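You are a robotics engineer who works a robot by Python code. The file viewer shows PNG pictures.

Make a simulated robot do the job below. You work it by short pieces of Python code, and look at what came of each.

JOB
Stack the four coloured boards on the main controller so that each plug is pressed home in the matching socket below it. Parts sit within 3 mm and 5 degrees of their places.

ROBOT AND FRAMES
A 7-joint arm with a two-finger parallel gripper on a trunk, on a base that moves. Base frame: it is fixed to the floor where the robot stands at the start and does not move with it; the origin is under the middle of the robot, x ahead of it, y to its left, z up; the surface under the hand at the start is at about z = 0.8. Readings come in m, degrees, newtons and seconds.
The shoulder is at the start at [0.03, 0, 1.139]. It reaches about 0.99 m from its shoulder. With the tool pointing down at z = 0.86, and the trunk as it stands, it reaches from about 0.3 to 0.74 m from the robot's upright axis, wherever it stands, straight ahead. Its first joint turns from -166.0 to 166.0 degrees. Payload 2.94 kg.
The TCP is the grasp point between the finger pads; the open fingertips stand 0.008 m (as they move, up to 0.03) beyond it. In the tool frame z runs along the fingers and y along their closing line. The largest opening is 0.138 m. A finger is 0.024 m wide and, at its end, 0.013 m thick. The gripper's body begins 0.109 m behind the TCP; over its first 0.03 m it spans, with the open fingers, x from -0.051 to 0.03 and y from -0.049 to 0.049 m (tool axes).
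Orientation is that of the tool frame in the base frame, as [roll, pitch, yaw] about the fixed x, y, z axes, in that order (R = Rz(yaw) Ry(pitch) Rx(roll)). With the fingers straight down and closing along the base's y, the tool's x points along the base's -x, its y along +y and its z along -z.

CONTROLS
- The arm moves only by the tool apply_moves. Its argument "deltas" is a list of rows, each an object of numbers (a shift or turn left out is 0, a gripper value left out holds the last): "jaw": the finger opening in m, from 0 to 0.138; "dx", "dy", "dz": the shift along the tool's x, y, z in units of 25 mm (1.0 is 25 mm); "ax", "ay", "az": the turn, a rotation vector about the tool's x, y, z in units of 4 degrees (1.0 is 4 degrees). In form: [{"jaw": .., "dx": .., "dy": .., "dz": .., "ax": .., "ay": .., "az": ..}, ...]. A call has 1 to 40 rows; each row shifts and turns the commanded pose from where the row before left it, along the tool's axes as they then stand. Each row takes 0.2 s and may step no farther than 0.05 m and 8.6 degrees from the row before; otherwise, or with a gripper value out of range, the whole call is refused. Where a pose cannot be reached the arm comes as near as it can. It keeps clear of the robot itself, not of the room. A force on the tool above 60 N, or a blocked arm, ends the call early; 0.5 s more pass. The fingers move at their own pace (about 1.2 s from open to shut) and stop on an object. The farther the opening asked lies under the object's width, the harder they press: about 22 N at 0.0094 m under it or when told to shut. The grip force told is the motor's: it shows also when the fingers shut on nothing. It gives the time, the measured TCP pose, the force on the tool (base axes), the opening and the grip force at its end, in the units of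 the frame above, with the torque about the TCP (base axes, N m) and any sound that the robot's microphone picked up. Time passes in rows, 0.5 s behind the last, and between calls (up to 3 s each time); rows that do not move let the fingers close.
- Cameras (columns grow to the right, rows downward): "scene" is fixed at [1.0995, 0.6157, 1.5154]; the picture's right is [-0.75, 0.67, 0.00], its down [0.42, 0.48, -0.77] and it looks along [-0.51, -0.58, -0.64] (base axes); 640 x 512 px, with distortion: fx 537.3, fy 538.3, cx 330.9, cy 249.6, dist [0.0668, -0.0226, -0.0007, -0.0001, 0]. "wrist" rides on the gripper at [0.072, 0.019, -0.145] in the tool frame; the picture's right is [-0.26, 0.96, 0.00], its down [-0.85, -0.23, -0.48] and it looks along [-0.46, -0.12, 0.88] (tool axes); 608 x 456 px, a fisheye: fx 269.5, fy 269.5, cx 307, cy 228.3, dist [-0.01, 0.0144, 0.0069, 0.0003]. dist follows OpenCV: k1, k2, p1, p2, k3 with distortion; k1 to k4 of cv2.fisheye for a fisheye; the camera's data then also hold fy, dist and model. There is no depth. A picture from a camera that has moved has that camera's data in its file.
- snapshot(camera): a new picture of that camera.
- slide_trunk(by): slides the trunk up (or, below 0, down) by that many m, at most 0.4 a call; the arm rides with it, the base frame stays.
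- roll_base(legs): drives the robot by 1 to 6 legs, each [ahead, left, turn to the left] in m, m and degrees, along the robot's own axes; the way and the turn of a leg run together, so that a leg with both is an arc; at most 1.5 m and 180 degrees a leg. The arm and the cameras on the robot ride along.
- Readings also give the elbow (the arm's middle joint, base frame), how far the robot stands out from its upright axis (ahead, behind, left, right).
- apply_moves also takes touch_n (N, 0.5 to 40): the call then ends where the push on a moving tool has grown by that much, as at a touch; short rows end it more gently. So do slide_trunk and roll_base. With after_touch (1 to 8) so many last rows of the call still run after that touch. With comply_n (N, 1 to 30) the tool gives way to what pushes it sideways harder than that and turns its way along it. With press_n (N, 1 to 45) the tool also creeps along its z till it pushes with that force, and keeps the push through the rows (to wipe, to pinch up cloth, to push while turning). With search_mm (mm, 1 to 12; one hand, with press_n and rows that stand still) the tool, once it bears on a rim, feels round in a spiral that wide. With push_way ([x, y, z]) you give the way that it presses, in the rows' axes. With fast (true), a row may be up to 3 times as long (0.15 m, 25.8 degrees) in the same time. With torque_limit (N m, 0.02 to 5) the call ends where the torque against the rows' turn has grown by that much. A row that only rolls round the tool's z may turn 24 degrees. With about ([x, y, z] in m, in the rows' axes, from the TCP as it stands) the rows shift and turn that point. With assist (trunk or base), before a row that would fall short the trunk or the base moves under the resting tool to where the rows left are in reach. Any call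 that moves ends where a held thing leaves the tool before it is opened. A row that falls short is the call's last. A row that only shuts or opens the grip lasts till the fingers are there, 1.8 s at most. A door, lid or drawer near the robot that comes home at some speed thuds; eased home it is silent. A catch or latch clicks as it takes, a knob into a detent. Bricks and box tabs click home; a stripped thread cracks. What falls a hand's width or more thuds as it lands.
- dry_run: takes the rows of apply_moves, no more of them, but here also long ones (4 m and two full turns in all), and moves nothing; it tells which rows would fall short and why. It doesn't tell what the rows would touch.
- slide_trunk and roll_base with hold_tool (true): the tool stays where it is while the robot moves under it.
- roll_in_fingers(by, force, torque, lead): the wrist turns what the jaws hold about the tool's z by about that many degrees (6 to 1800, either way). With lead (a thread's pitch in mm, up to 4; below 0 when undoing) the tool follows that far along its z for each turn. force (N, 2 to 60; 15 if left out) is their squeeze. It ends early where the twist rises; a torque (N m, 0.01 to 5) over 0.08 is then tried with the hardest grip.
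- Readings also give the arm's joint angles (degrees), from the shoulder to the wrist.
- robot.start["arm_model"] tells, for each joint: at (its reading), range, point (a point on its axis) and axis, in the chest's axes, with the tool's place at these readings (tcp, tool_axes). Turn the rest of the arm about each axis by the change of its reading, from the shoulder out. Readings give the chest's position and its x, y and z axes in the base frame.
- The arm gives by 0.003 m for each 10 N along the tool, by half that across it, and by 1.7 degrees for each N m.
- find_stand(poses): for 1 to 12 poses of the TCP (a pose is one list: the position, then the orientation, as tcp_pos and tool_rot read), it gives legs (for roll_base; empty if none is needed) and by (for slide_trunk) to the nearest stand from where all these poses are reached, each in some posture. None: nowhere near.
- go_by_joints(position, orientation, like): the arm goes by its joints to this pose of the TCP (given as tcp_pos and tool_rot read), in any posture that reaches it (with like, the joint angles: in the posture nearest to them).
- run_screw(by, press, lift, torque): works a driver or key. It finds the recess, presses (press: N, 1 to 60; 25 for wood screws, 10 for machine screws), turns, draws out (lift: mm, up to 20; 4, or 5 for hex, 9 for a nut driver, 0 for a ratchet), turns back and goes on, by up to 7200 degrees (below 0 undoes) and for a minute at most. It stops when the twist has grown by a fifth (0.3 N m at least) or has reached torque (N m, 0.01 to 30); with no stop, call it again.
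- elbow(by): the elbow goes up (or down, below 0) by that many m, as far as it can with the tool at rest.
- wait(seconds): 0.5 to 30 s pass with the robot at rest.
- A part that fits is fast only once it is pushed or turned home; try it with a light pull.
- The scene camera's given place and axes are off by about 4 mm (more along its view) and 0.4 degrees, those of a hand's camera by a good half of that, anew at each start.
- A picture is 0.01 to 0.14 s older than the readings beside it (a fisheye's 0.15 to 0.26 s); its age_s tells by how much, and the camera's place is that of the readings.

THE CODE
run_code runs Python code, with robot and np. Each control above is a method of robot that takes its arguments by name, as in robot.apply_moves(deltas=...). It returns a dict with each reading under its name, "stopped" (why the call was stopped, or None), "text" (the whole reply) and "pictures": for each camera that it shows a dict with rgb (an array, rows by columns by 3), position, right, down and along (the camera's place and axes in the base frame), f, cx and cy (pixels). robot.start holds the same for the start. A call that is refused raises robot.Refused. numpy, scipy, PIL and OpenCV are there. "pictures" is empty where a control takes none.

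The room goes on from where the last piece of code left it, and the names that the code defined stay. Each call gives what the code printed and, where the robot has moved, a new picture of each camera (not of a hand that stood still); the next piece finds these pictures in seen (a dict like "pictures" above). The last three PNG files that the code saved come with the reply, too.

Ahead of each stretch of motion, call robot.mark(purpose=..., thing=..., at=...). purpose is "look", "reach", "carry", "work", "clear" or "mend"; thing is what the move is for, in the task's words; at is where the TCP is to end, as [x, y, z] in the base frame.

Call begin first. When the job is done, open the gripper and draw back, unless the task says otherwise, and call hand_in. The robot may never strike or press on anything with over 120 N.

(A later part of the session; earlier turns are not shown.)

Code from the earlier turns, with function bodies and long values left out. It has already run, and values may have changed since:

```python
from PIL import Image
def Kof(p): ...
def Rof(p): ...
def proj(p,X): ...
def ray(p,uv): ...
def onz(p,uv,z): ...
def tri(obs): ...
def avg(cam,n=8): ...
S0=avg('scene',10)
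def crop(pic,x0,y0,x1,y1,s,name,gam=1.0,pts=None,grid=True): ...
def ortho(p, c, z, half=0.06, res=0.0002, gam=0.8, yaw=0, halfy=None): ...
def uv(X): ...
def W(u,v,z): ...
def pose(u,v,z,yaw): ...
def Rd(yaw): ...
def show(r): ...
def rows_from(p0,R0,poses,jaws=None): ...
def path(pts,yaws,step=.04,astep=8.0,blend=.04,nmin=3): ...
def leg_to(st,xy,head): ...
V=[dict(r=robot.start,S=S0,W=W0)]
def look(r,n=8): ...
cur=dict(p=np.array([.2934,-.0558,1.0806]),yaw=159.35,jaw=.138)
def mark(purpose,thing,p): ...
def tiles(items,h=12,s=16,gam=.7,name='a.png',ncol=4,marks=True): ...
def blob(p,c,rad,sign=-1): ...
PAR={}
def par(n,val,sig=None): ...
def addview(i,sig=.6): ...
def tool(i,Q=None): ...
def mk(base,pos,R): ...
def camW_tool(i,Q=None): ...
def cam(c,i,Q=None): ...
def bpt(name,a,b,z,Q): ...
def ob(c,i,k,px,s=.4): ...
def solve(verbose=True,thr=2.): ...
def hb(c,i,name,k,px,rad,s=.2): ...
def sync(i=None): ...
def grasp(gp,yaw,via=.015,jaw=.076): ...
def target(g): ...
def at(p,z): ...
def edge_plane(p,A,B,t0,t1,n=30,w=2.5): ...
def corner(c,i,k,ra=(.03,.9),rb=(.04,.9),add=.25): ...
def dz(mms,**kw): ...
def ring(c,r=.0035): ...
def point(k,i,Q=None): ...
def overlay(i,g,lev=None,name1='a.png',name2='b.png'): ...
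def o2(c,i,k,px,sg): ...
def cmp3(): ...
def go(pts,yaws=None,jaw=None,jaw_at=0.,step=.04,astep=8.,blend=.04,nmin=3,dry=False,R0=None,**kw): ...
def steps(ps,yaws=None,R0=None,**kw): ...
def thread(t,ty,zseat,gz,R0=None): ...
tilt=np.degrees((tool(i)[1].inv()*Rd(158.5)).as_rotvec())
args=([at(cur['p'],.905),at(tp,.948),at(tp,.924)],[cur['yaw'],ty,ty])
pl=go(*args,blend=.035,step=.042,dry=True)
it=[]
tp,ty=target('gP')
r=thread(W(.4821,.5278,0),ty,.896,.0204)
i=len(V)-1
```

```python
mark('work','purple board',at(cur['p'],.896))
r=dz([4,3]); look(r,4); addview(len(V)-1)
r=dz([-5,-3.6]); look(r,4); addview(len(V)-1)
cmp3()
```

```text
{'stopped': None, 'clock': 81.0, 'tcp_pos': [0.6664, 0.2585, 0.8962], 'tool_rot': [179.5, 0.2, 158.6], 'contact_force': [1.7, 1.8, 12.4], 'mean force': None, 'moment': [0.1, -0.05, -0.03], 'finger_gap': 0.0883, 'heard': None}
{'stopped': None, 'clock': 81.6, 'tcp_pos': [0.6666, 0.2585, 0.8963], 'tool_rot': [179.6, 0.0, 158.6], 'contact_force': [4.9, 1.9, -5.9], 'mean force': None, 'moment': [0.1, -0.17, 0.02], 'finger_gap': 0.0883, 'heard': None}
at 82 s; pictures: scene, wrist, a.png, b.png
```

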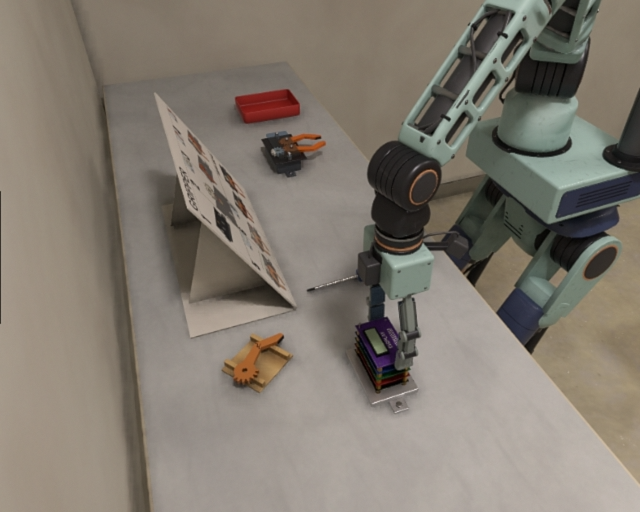

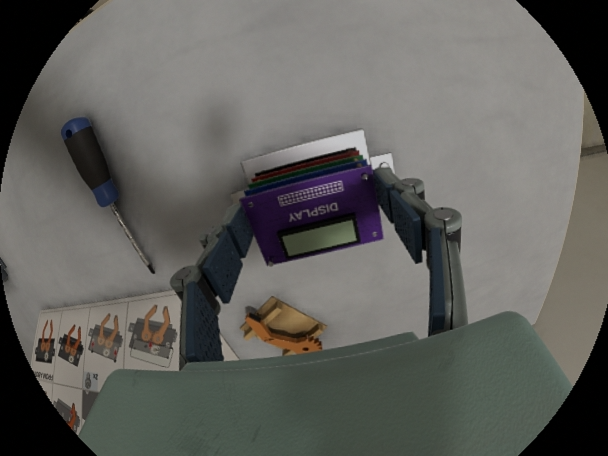

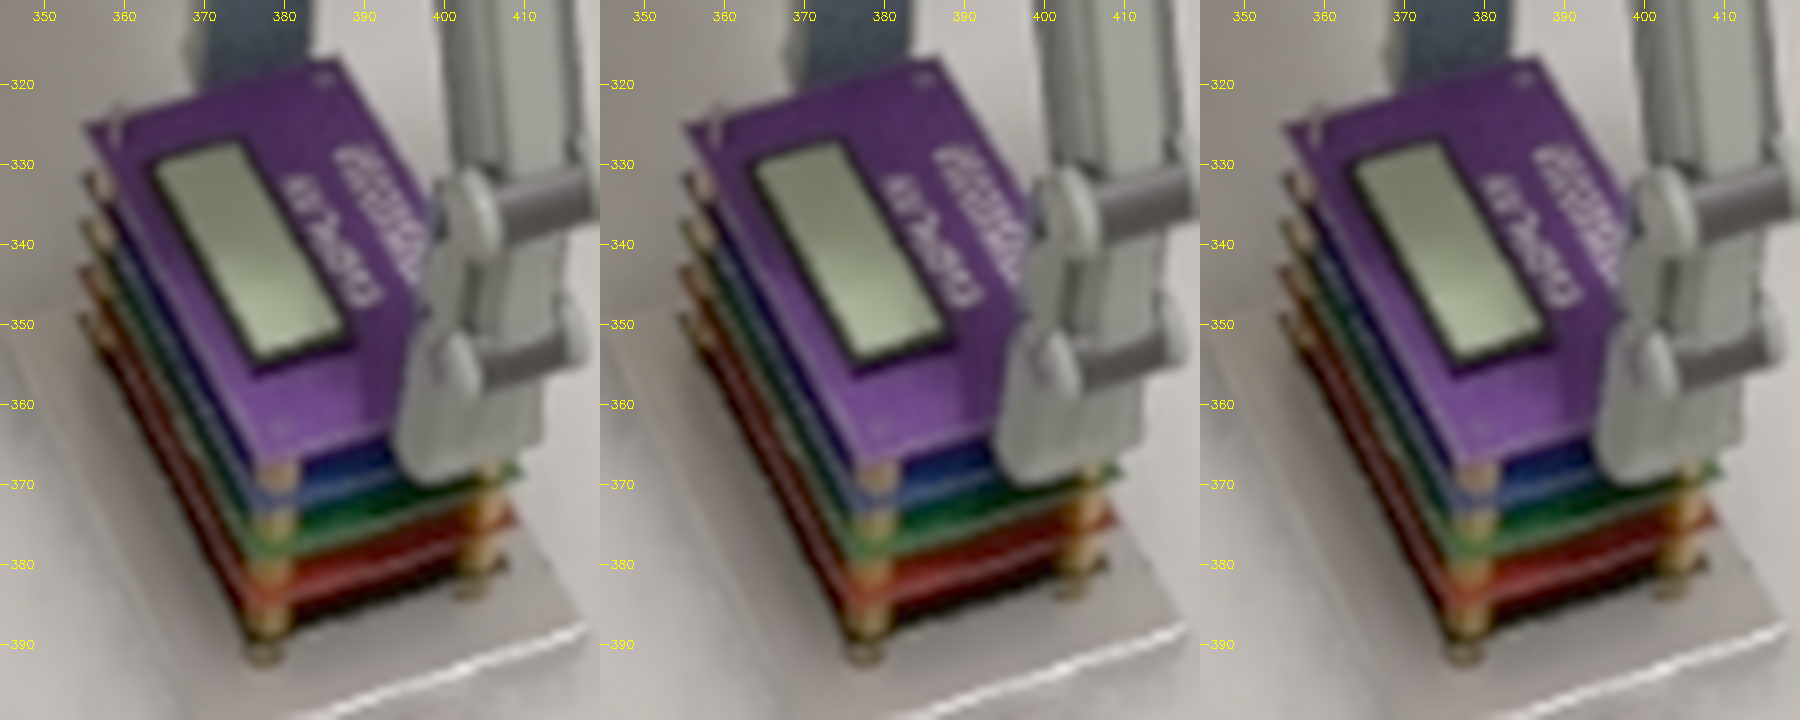

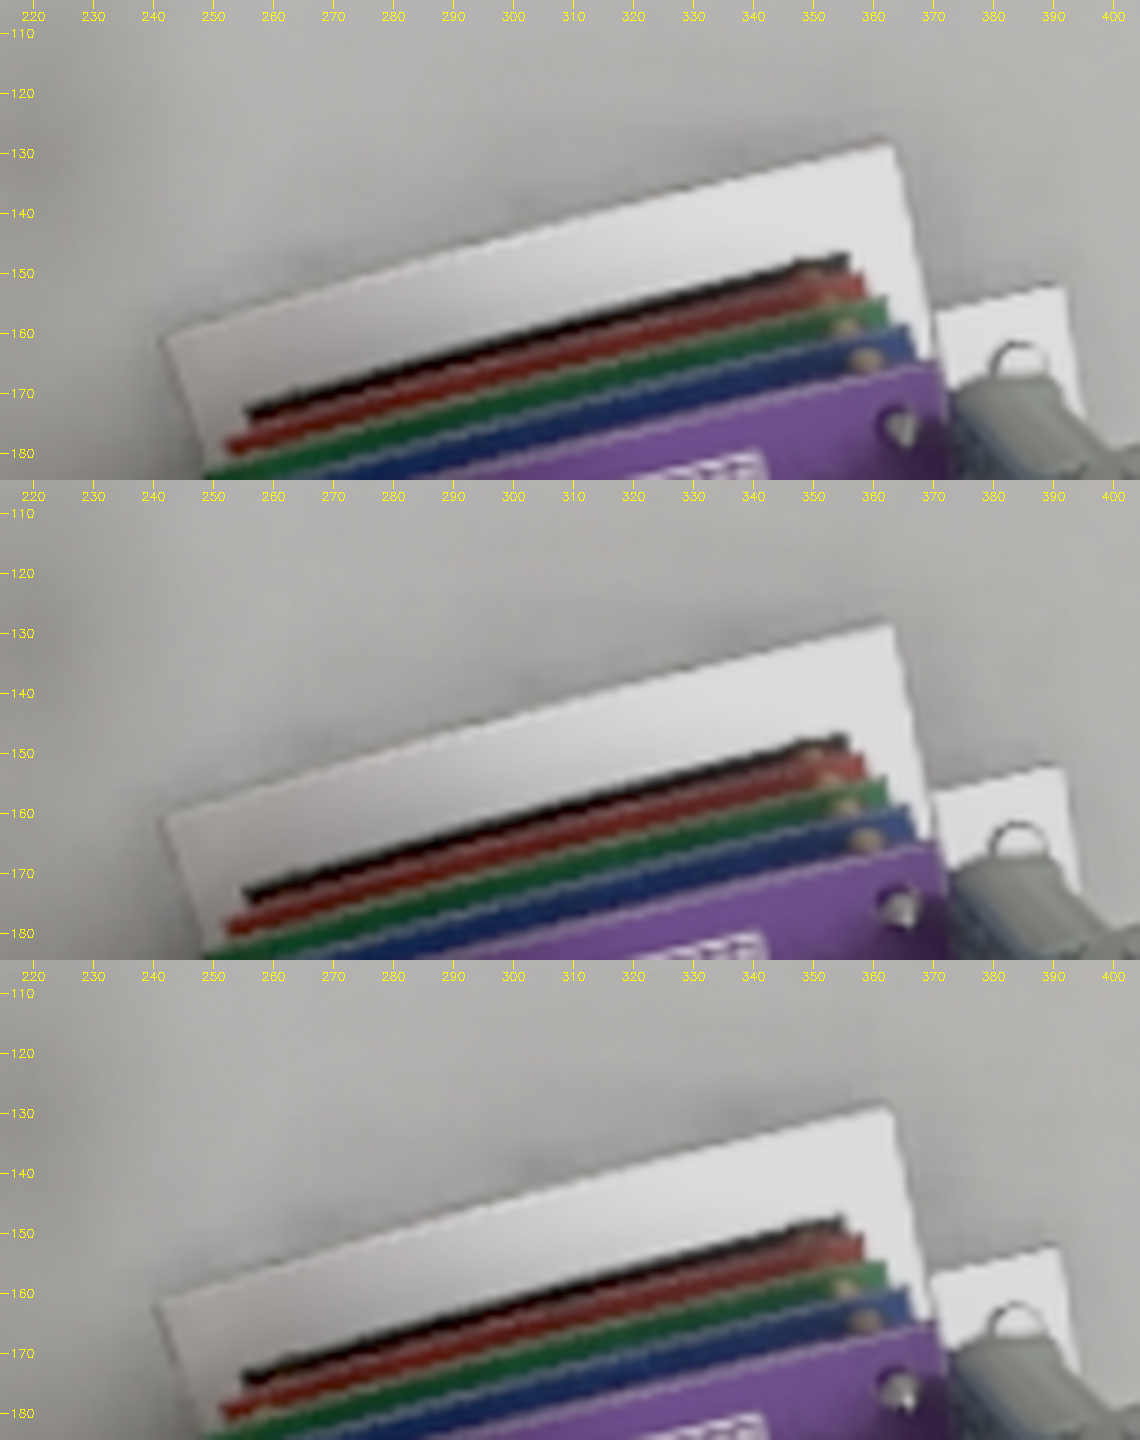

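```python
cur['p']=W(.482,.5275,.898)
end=W(.45,.47,1.03)
mark('clear','purple board',end)
r=robot.apply_moves(deltas=[dict(jaw=.112)]); print(r['finger_gap'],r['contact_force'],r.get('heard'),uv(np.array(r['tcp_pos'])))
assert r['finger_gap']>.1
r=go([at(cur['p'],.95),end],blend=.025)
v=look(r,10); i=len(V)-1; addview(i,.8); print(i)
par('s4',PAR['main'],[3,3,3]);par('z4',875.6,4)
ks=[('sc',l,a,b) for l in '1234' for a in(1,-1) for b in (1,-1)]+[('sh','4',a,b) for a in(1,-1) for b in (1,-1)]+[('p','tabL'),('p','tabR')]
X=np.array([point(k,i) for k in ks]); q=proj(cam('W',i),X); c=q.mean(0).astype(int)
crop(v['W'],c[0]-65,c[1]-50,c[0]+65,c[1]+50,10,'a.png',.7,pts=q)
Image.fromarray(np.hstack([crop(v['S'],340,305,425,410,10,None,.7),crop(v['S'],340,305,425,410,10,None,.7,pts=proj(cam('S',i),X))])).save('b.png')
d=np.abs(v['S']['flt']-S0['flt']).max(2); Image.fromarray(np.clip(d*3,0,255).astype(np.uint8)).resize((1280,1024)).save('c.png')
```

```text
0.1117 [-0.4, 0.5, -1.2] None [[0.4821 0.528  0.8963]]
{'stopped': None, 'clock': 85.0, 'tcp_pos': [0.597, 0.2493, 1.0281], 'tool_rot': [180.0, 0.0, 158.5], 'contact_force': [-0.1, 0.5, -0.4], 'moment': [-0.05, -0.03, 0.02], 'finger_gap': 0.1117, 'grip_force': 0.1, 'joint angles': [-55.7, 19.2, -28.4, 107.6, 11.0, 55.8, 24.3], 'elbow': [0.2889, 0.2277, 1.467], "joints allow a turn about the tool's z of": [190.0, -210.0], 'trunk travel left (down, up)': [-0.359, 0.094], 'robot x, y, heading': [0.1337, 0.1637, -19.4], 'chest position': [0.1324, 0.163, 1.139]}
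rows 7 cmd [[0.45 0.47 1.03]] 158.69916270593706 meas [[0.4483 0.4664 1.0281]]
31
at 85 s; pictures: scene, wrist, a.png, b.png, c.png
```

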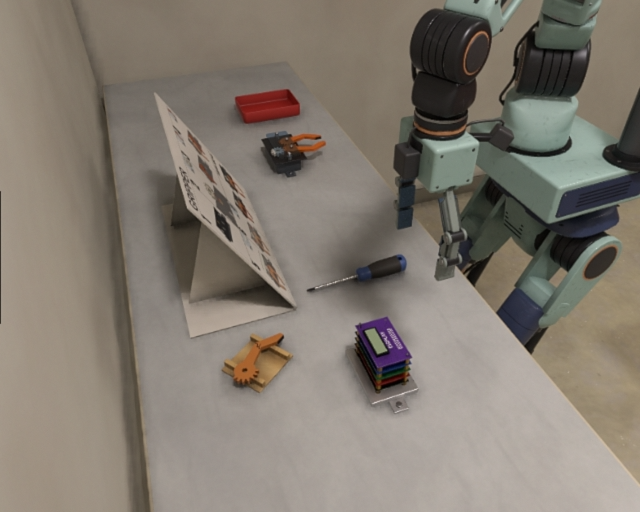

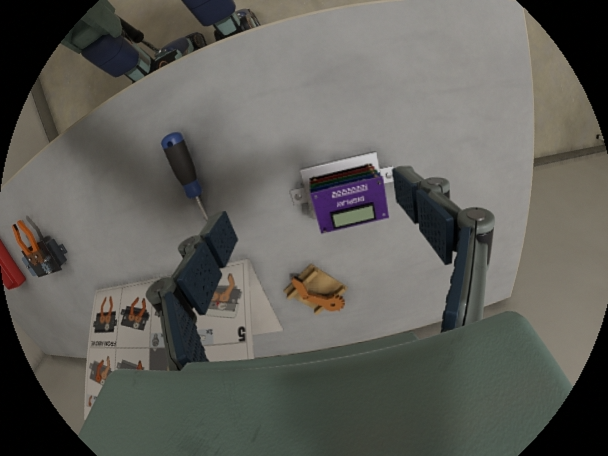

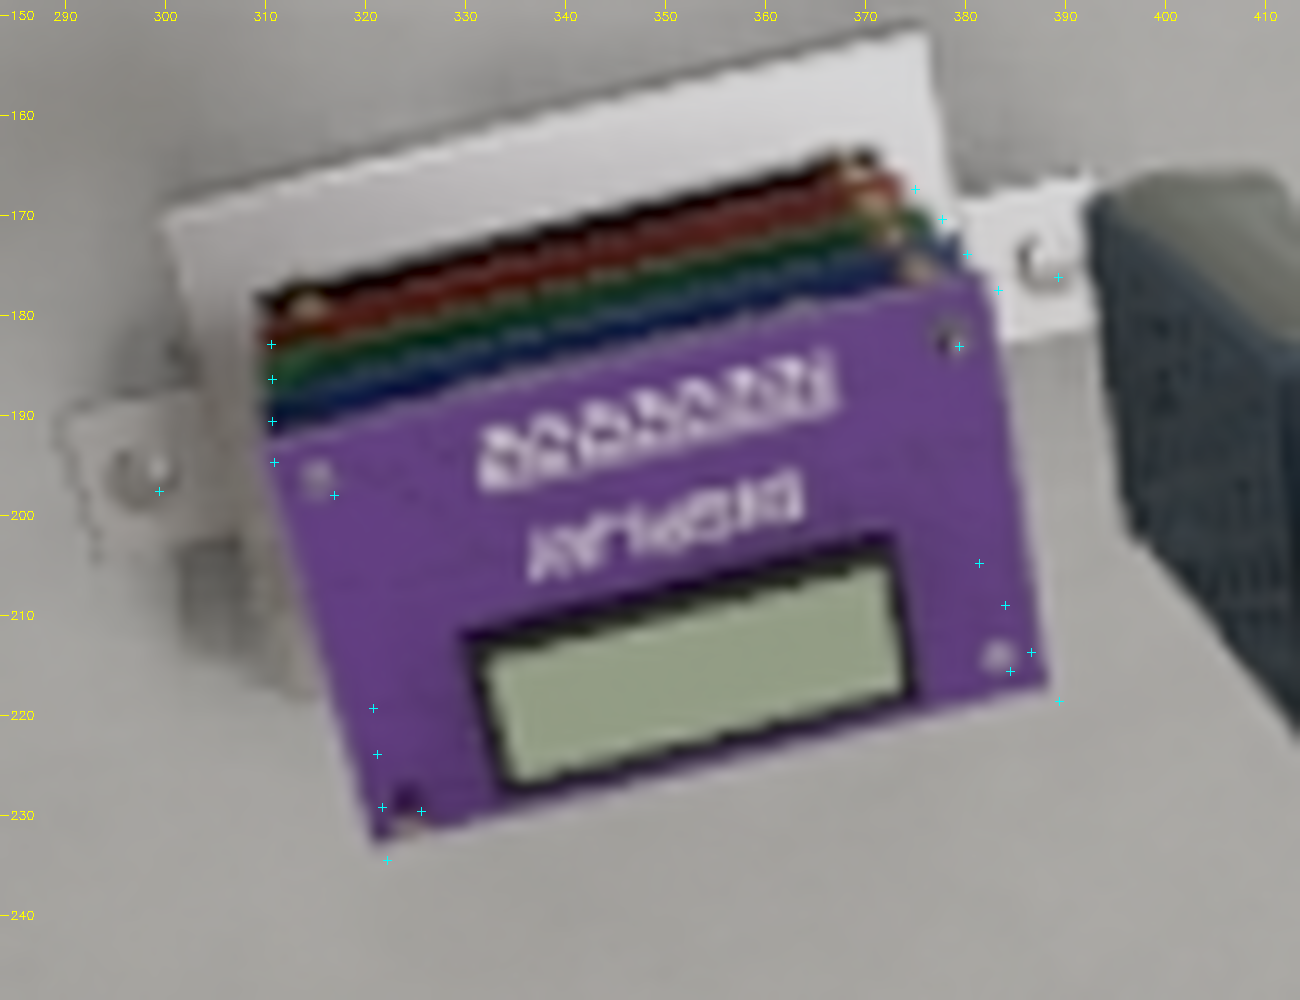

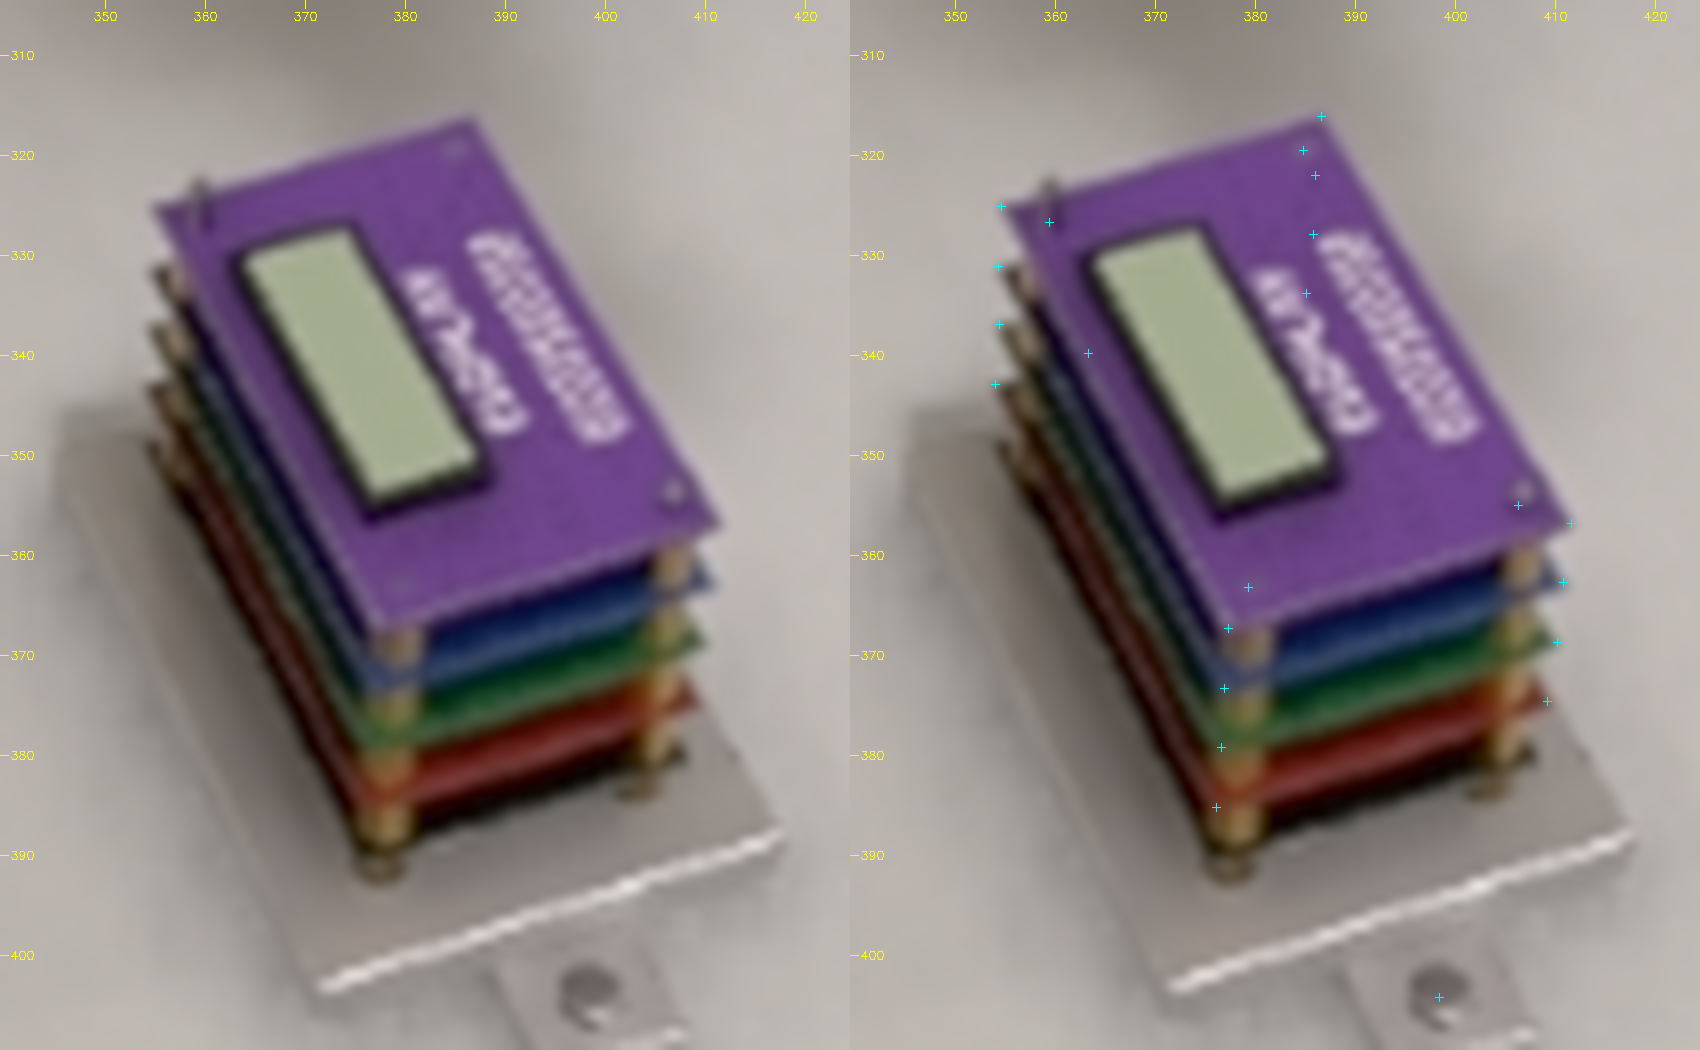

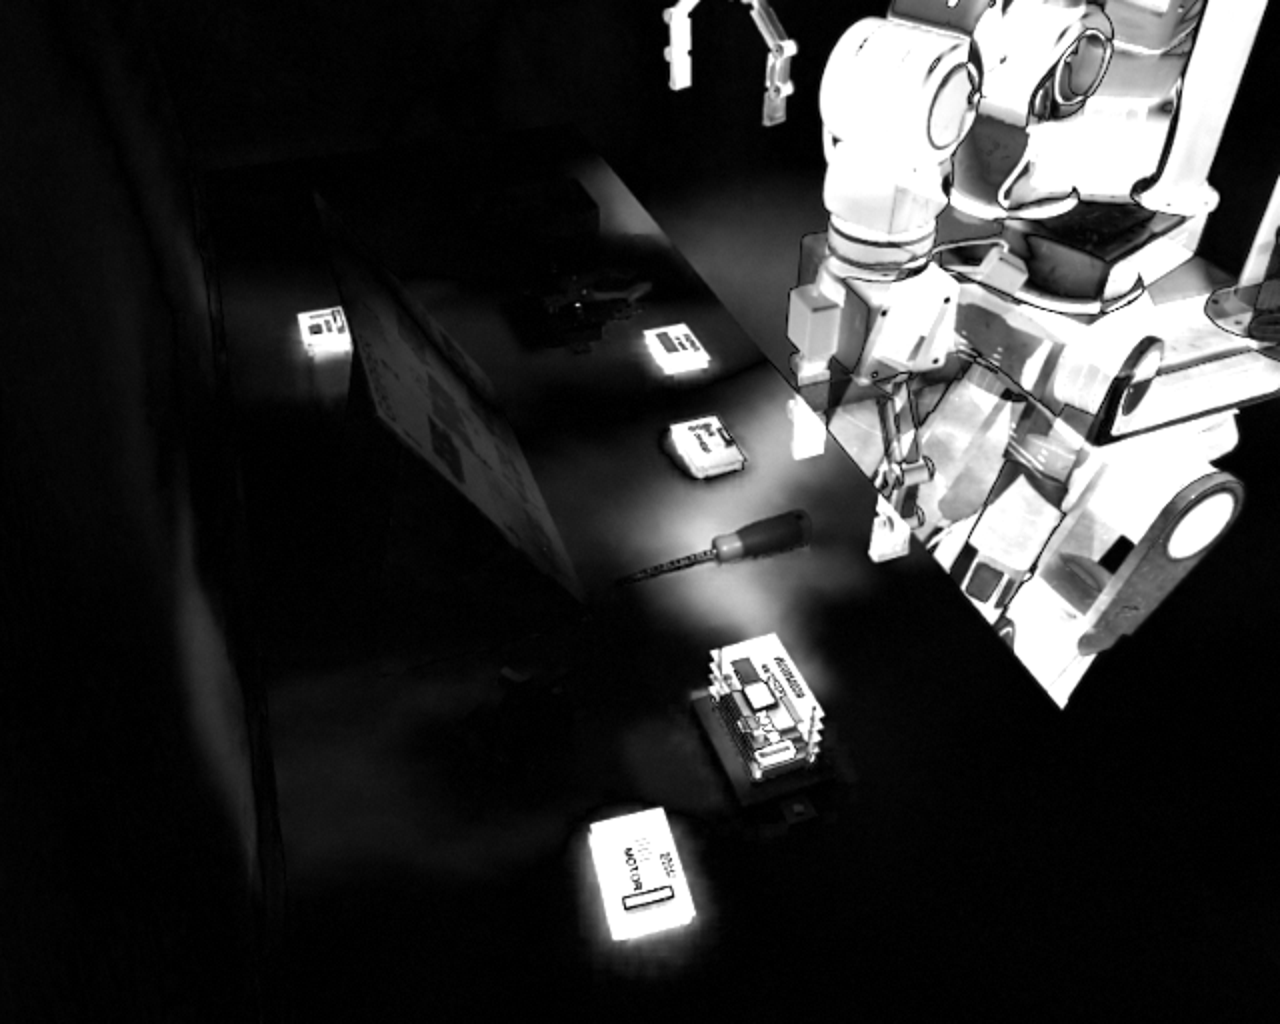

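Request:
hand_in()

```text
Handed in.
```

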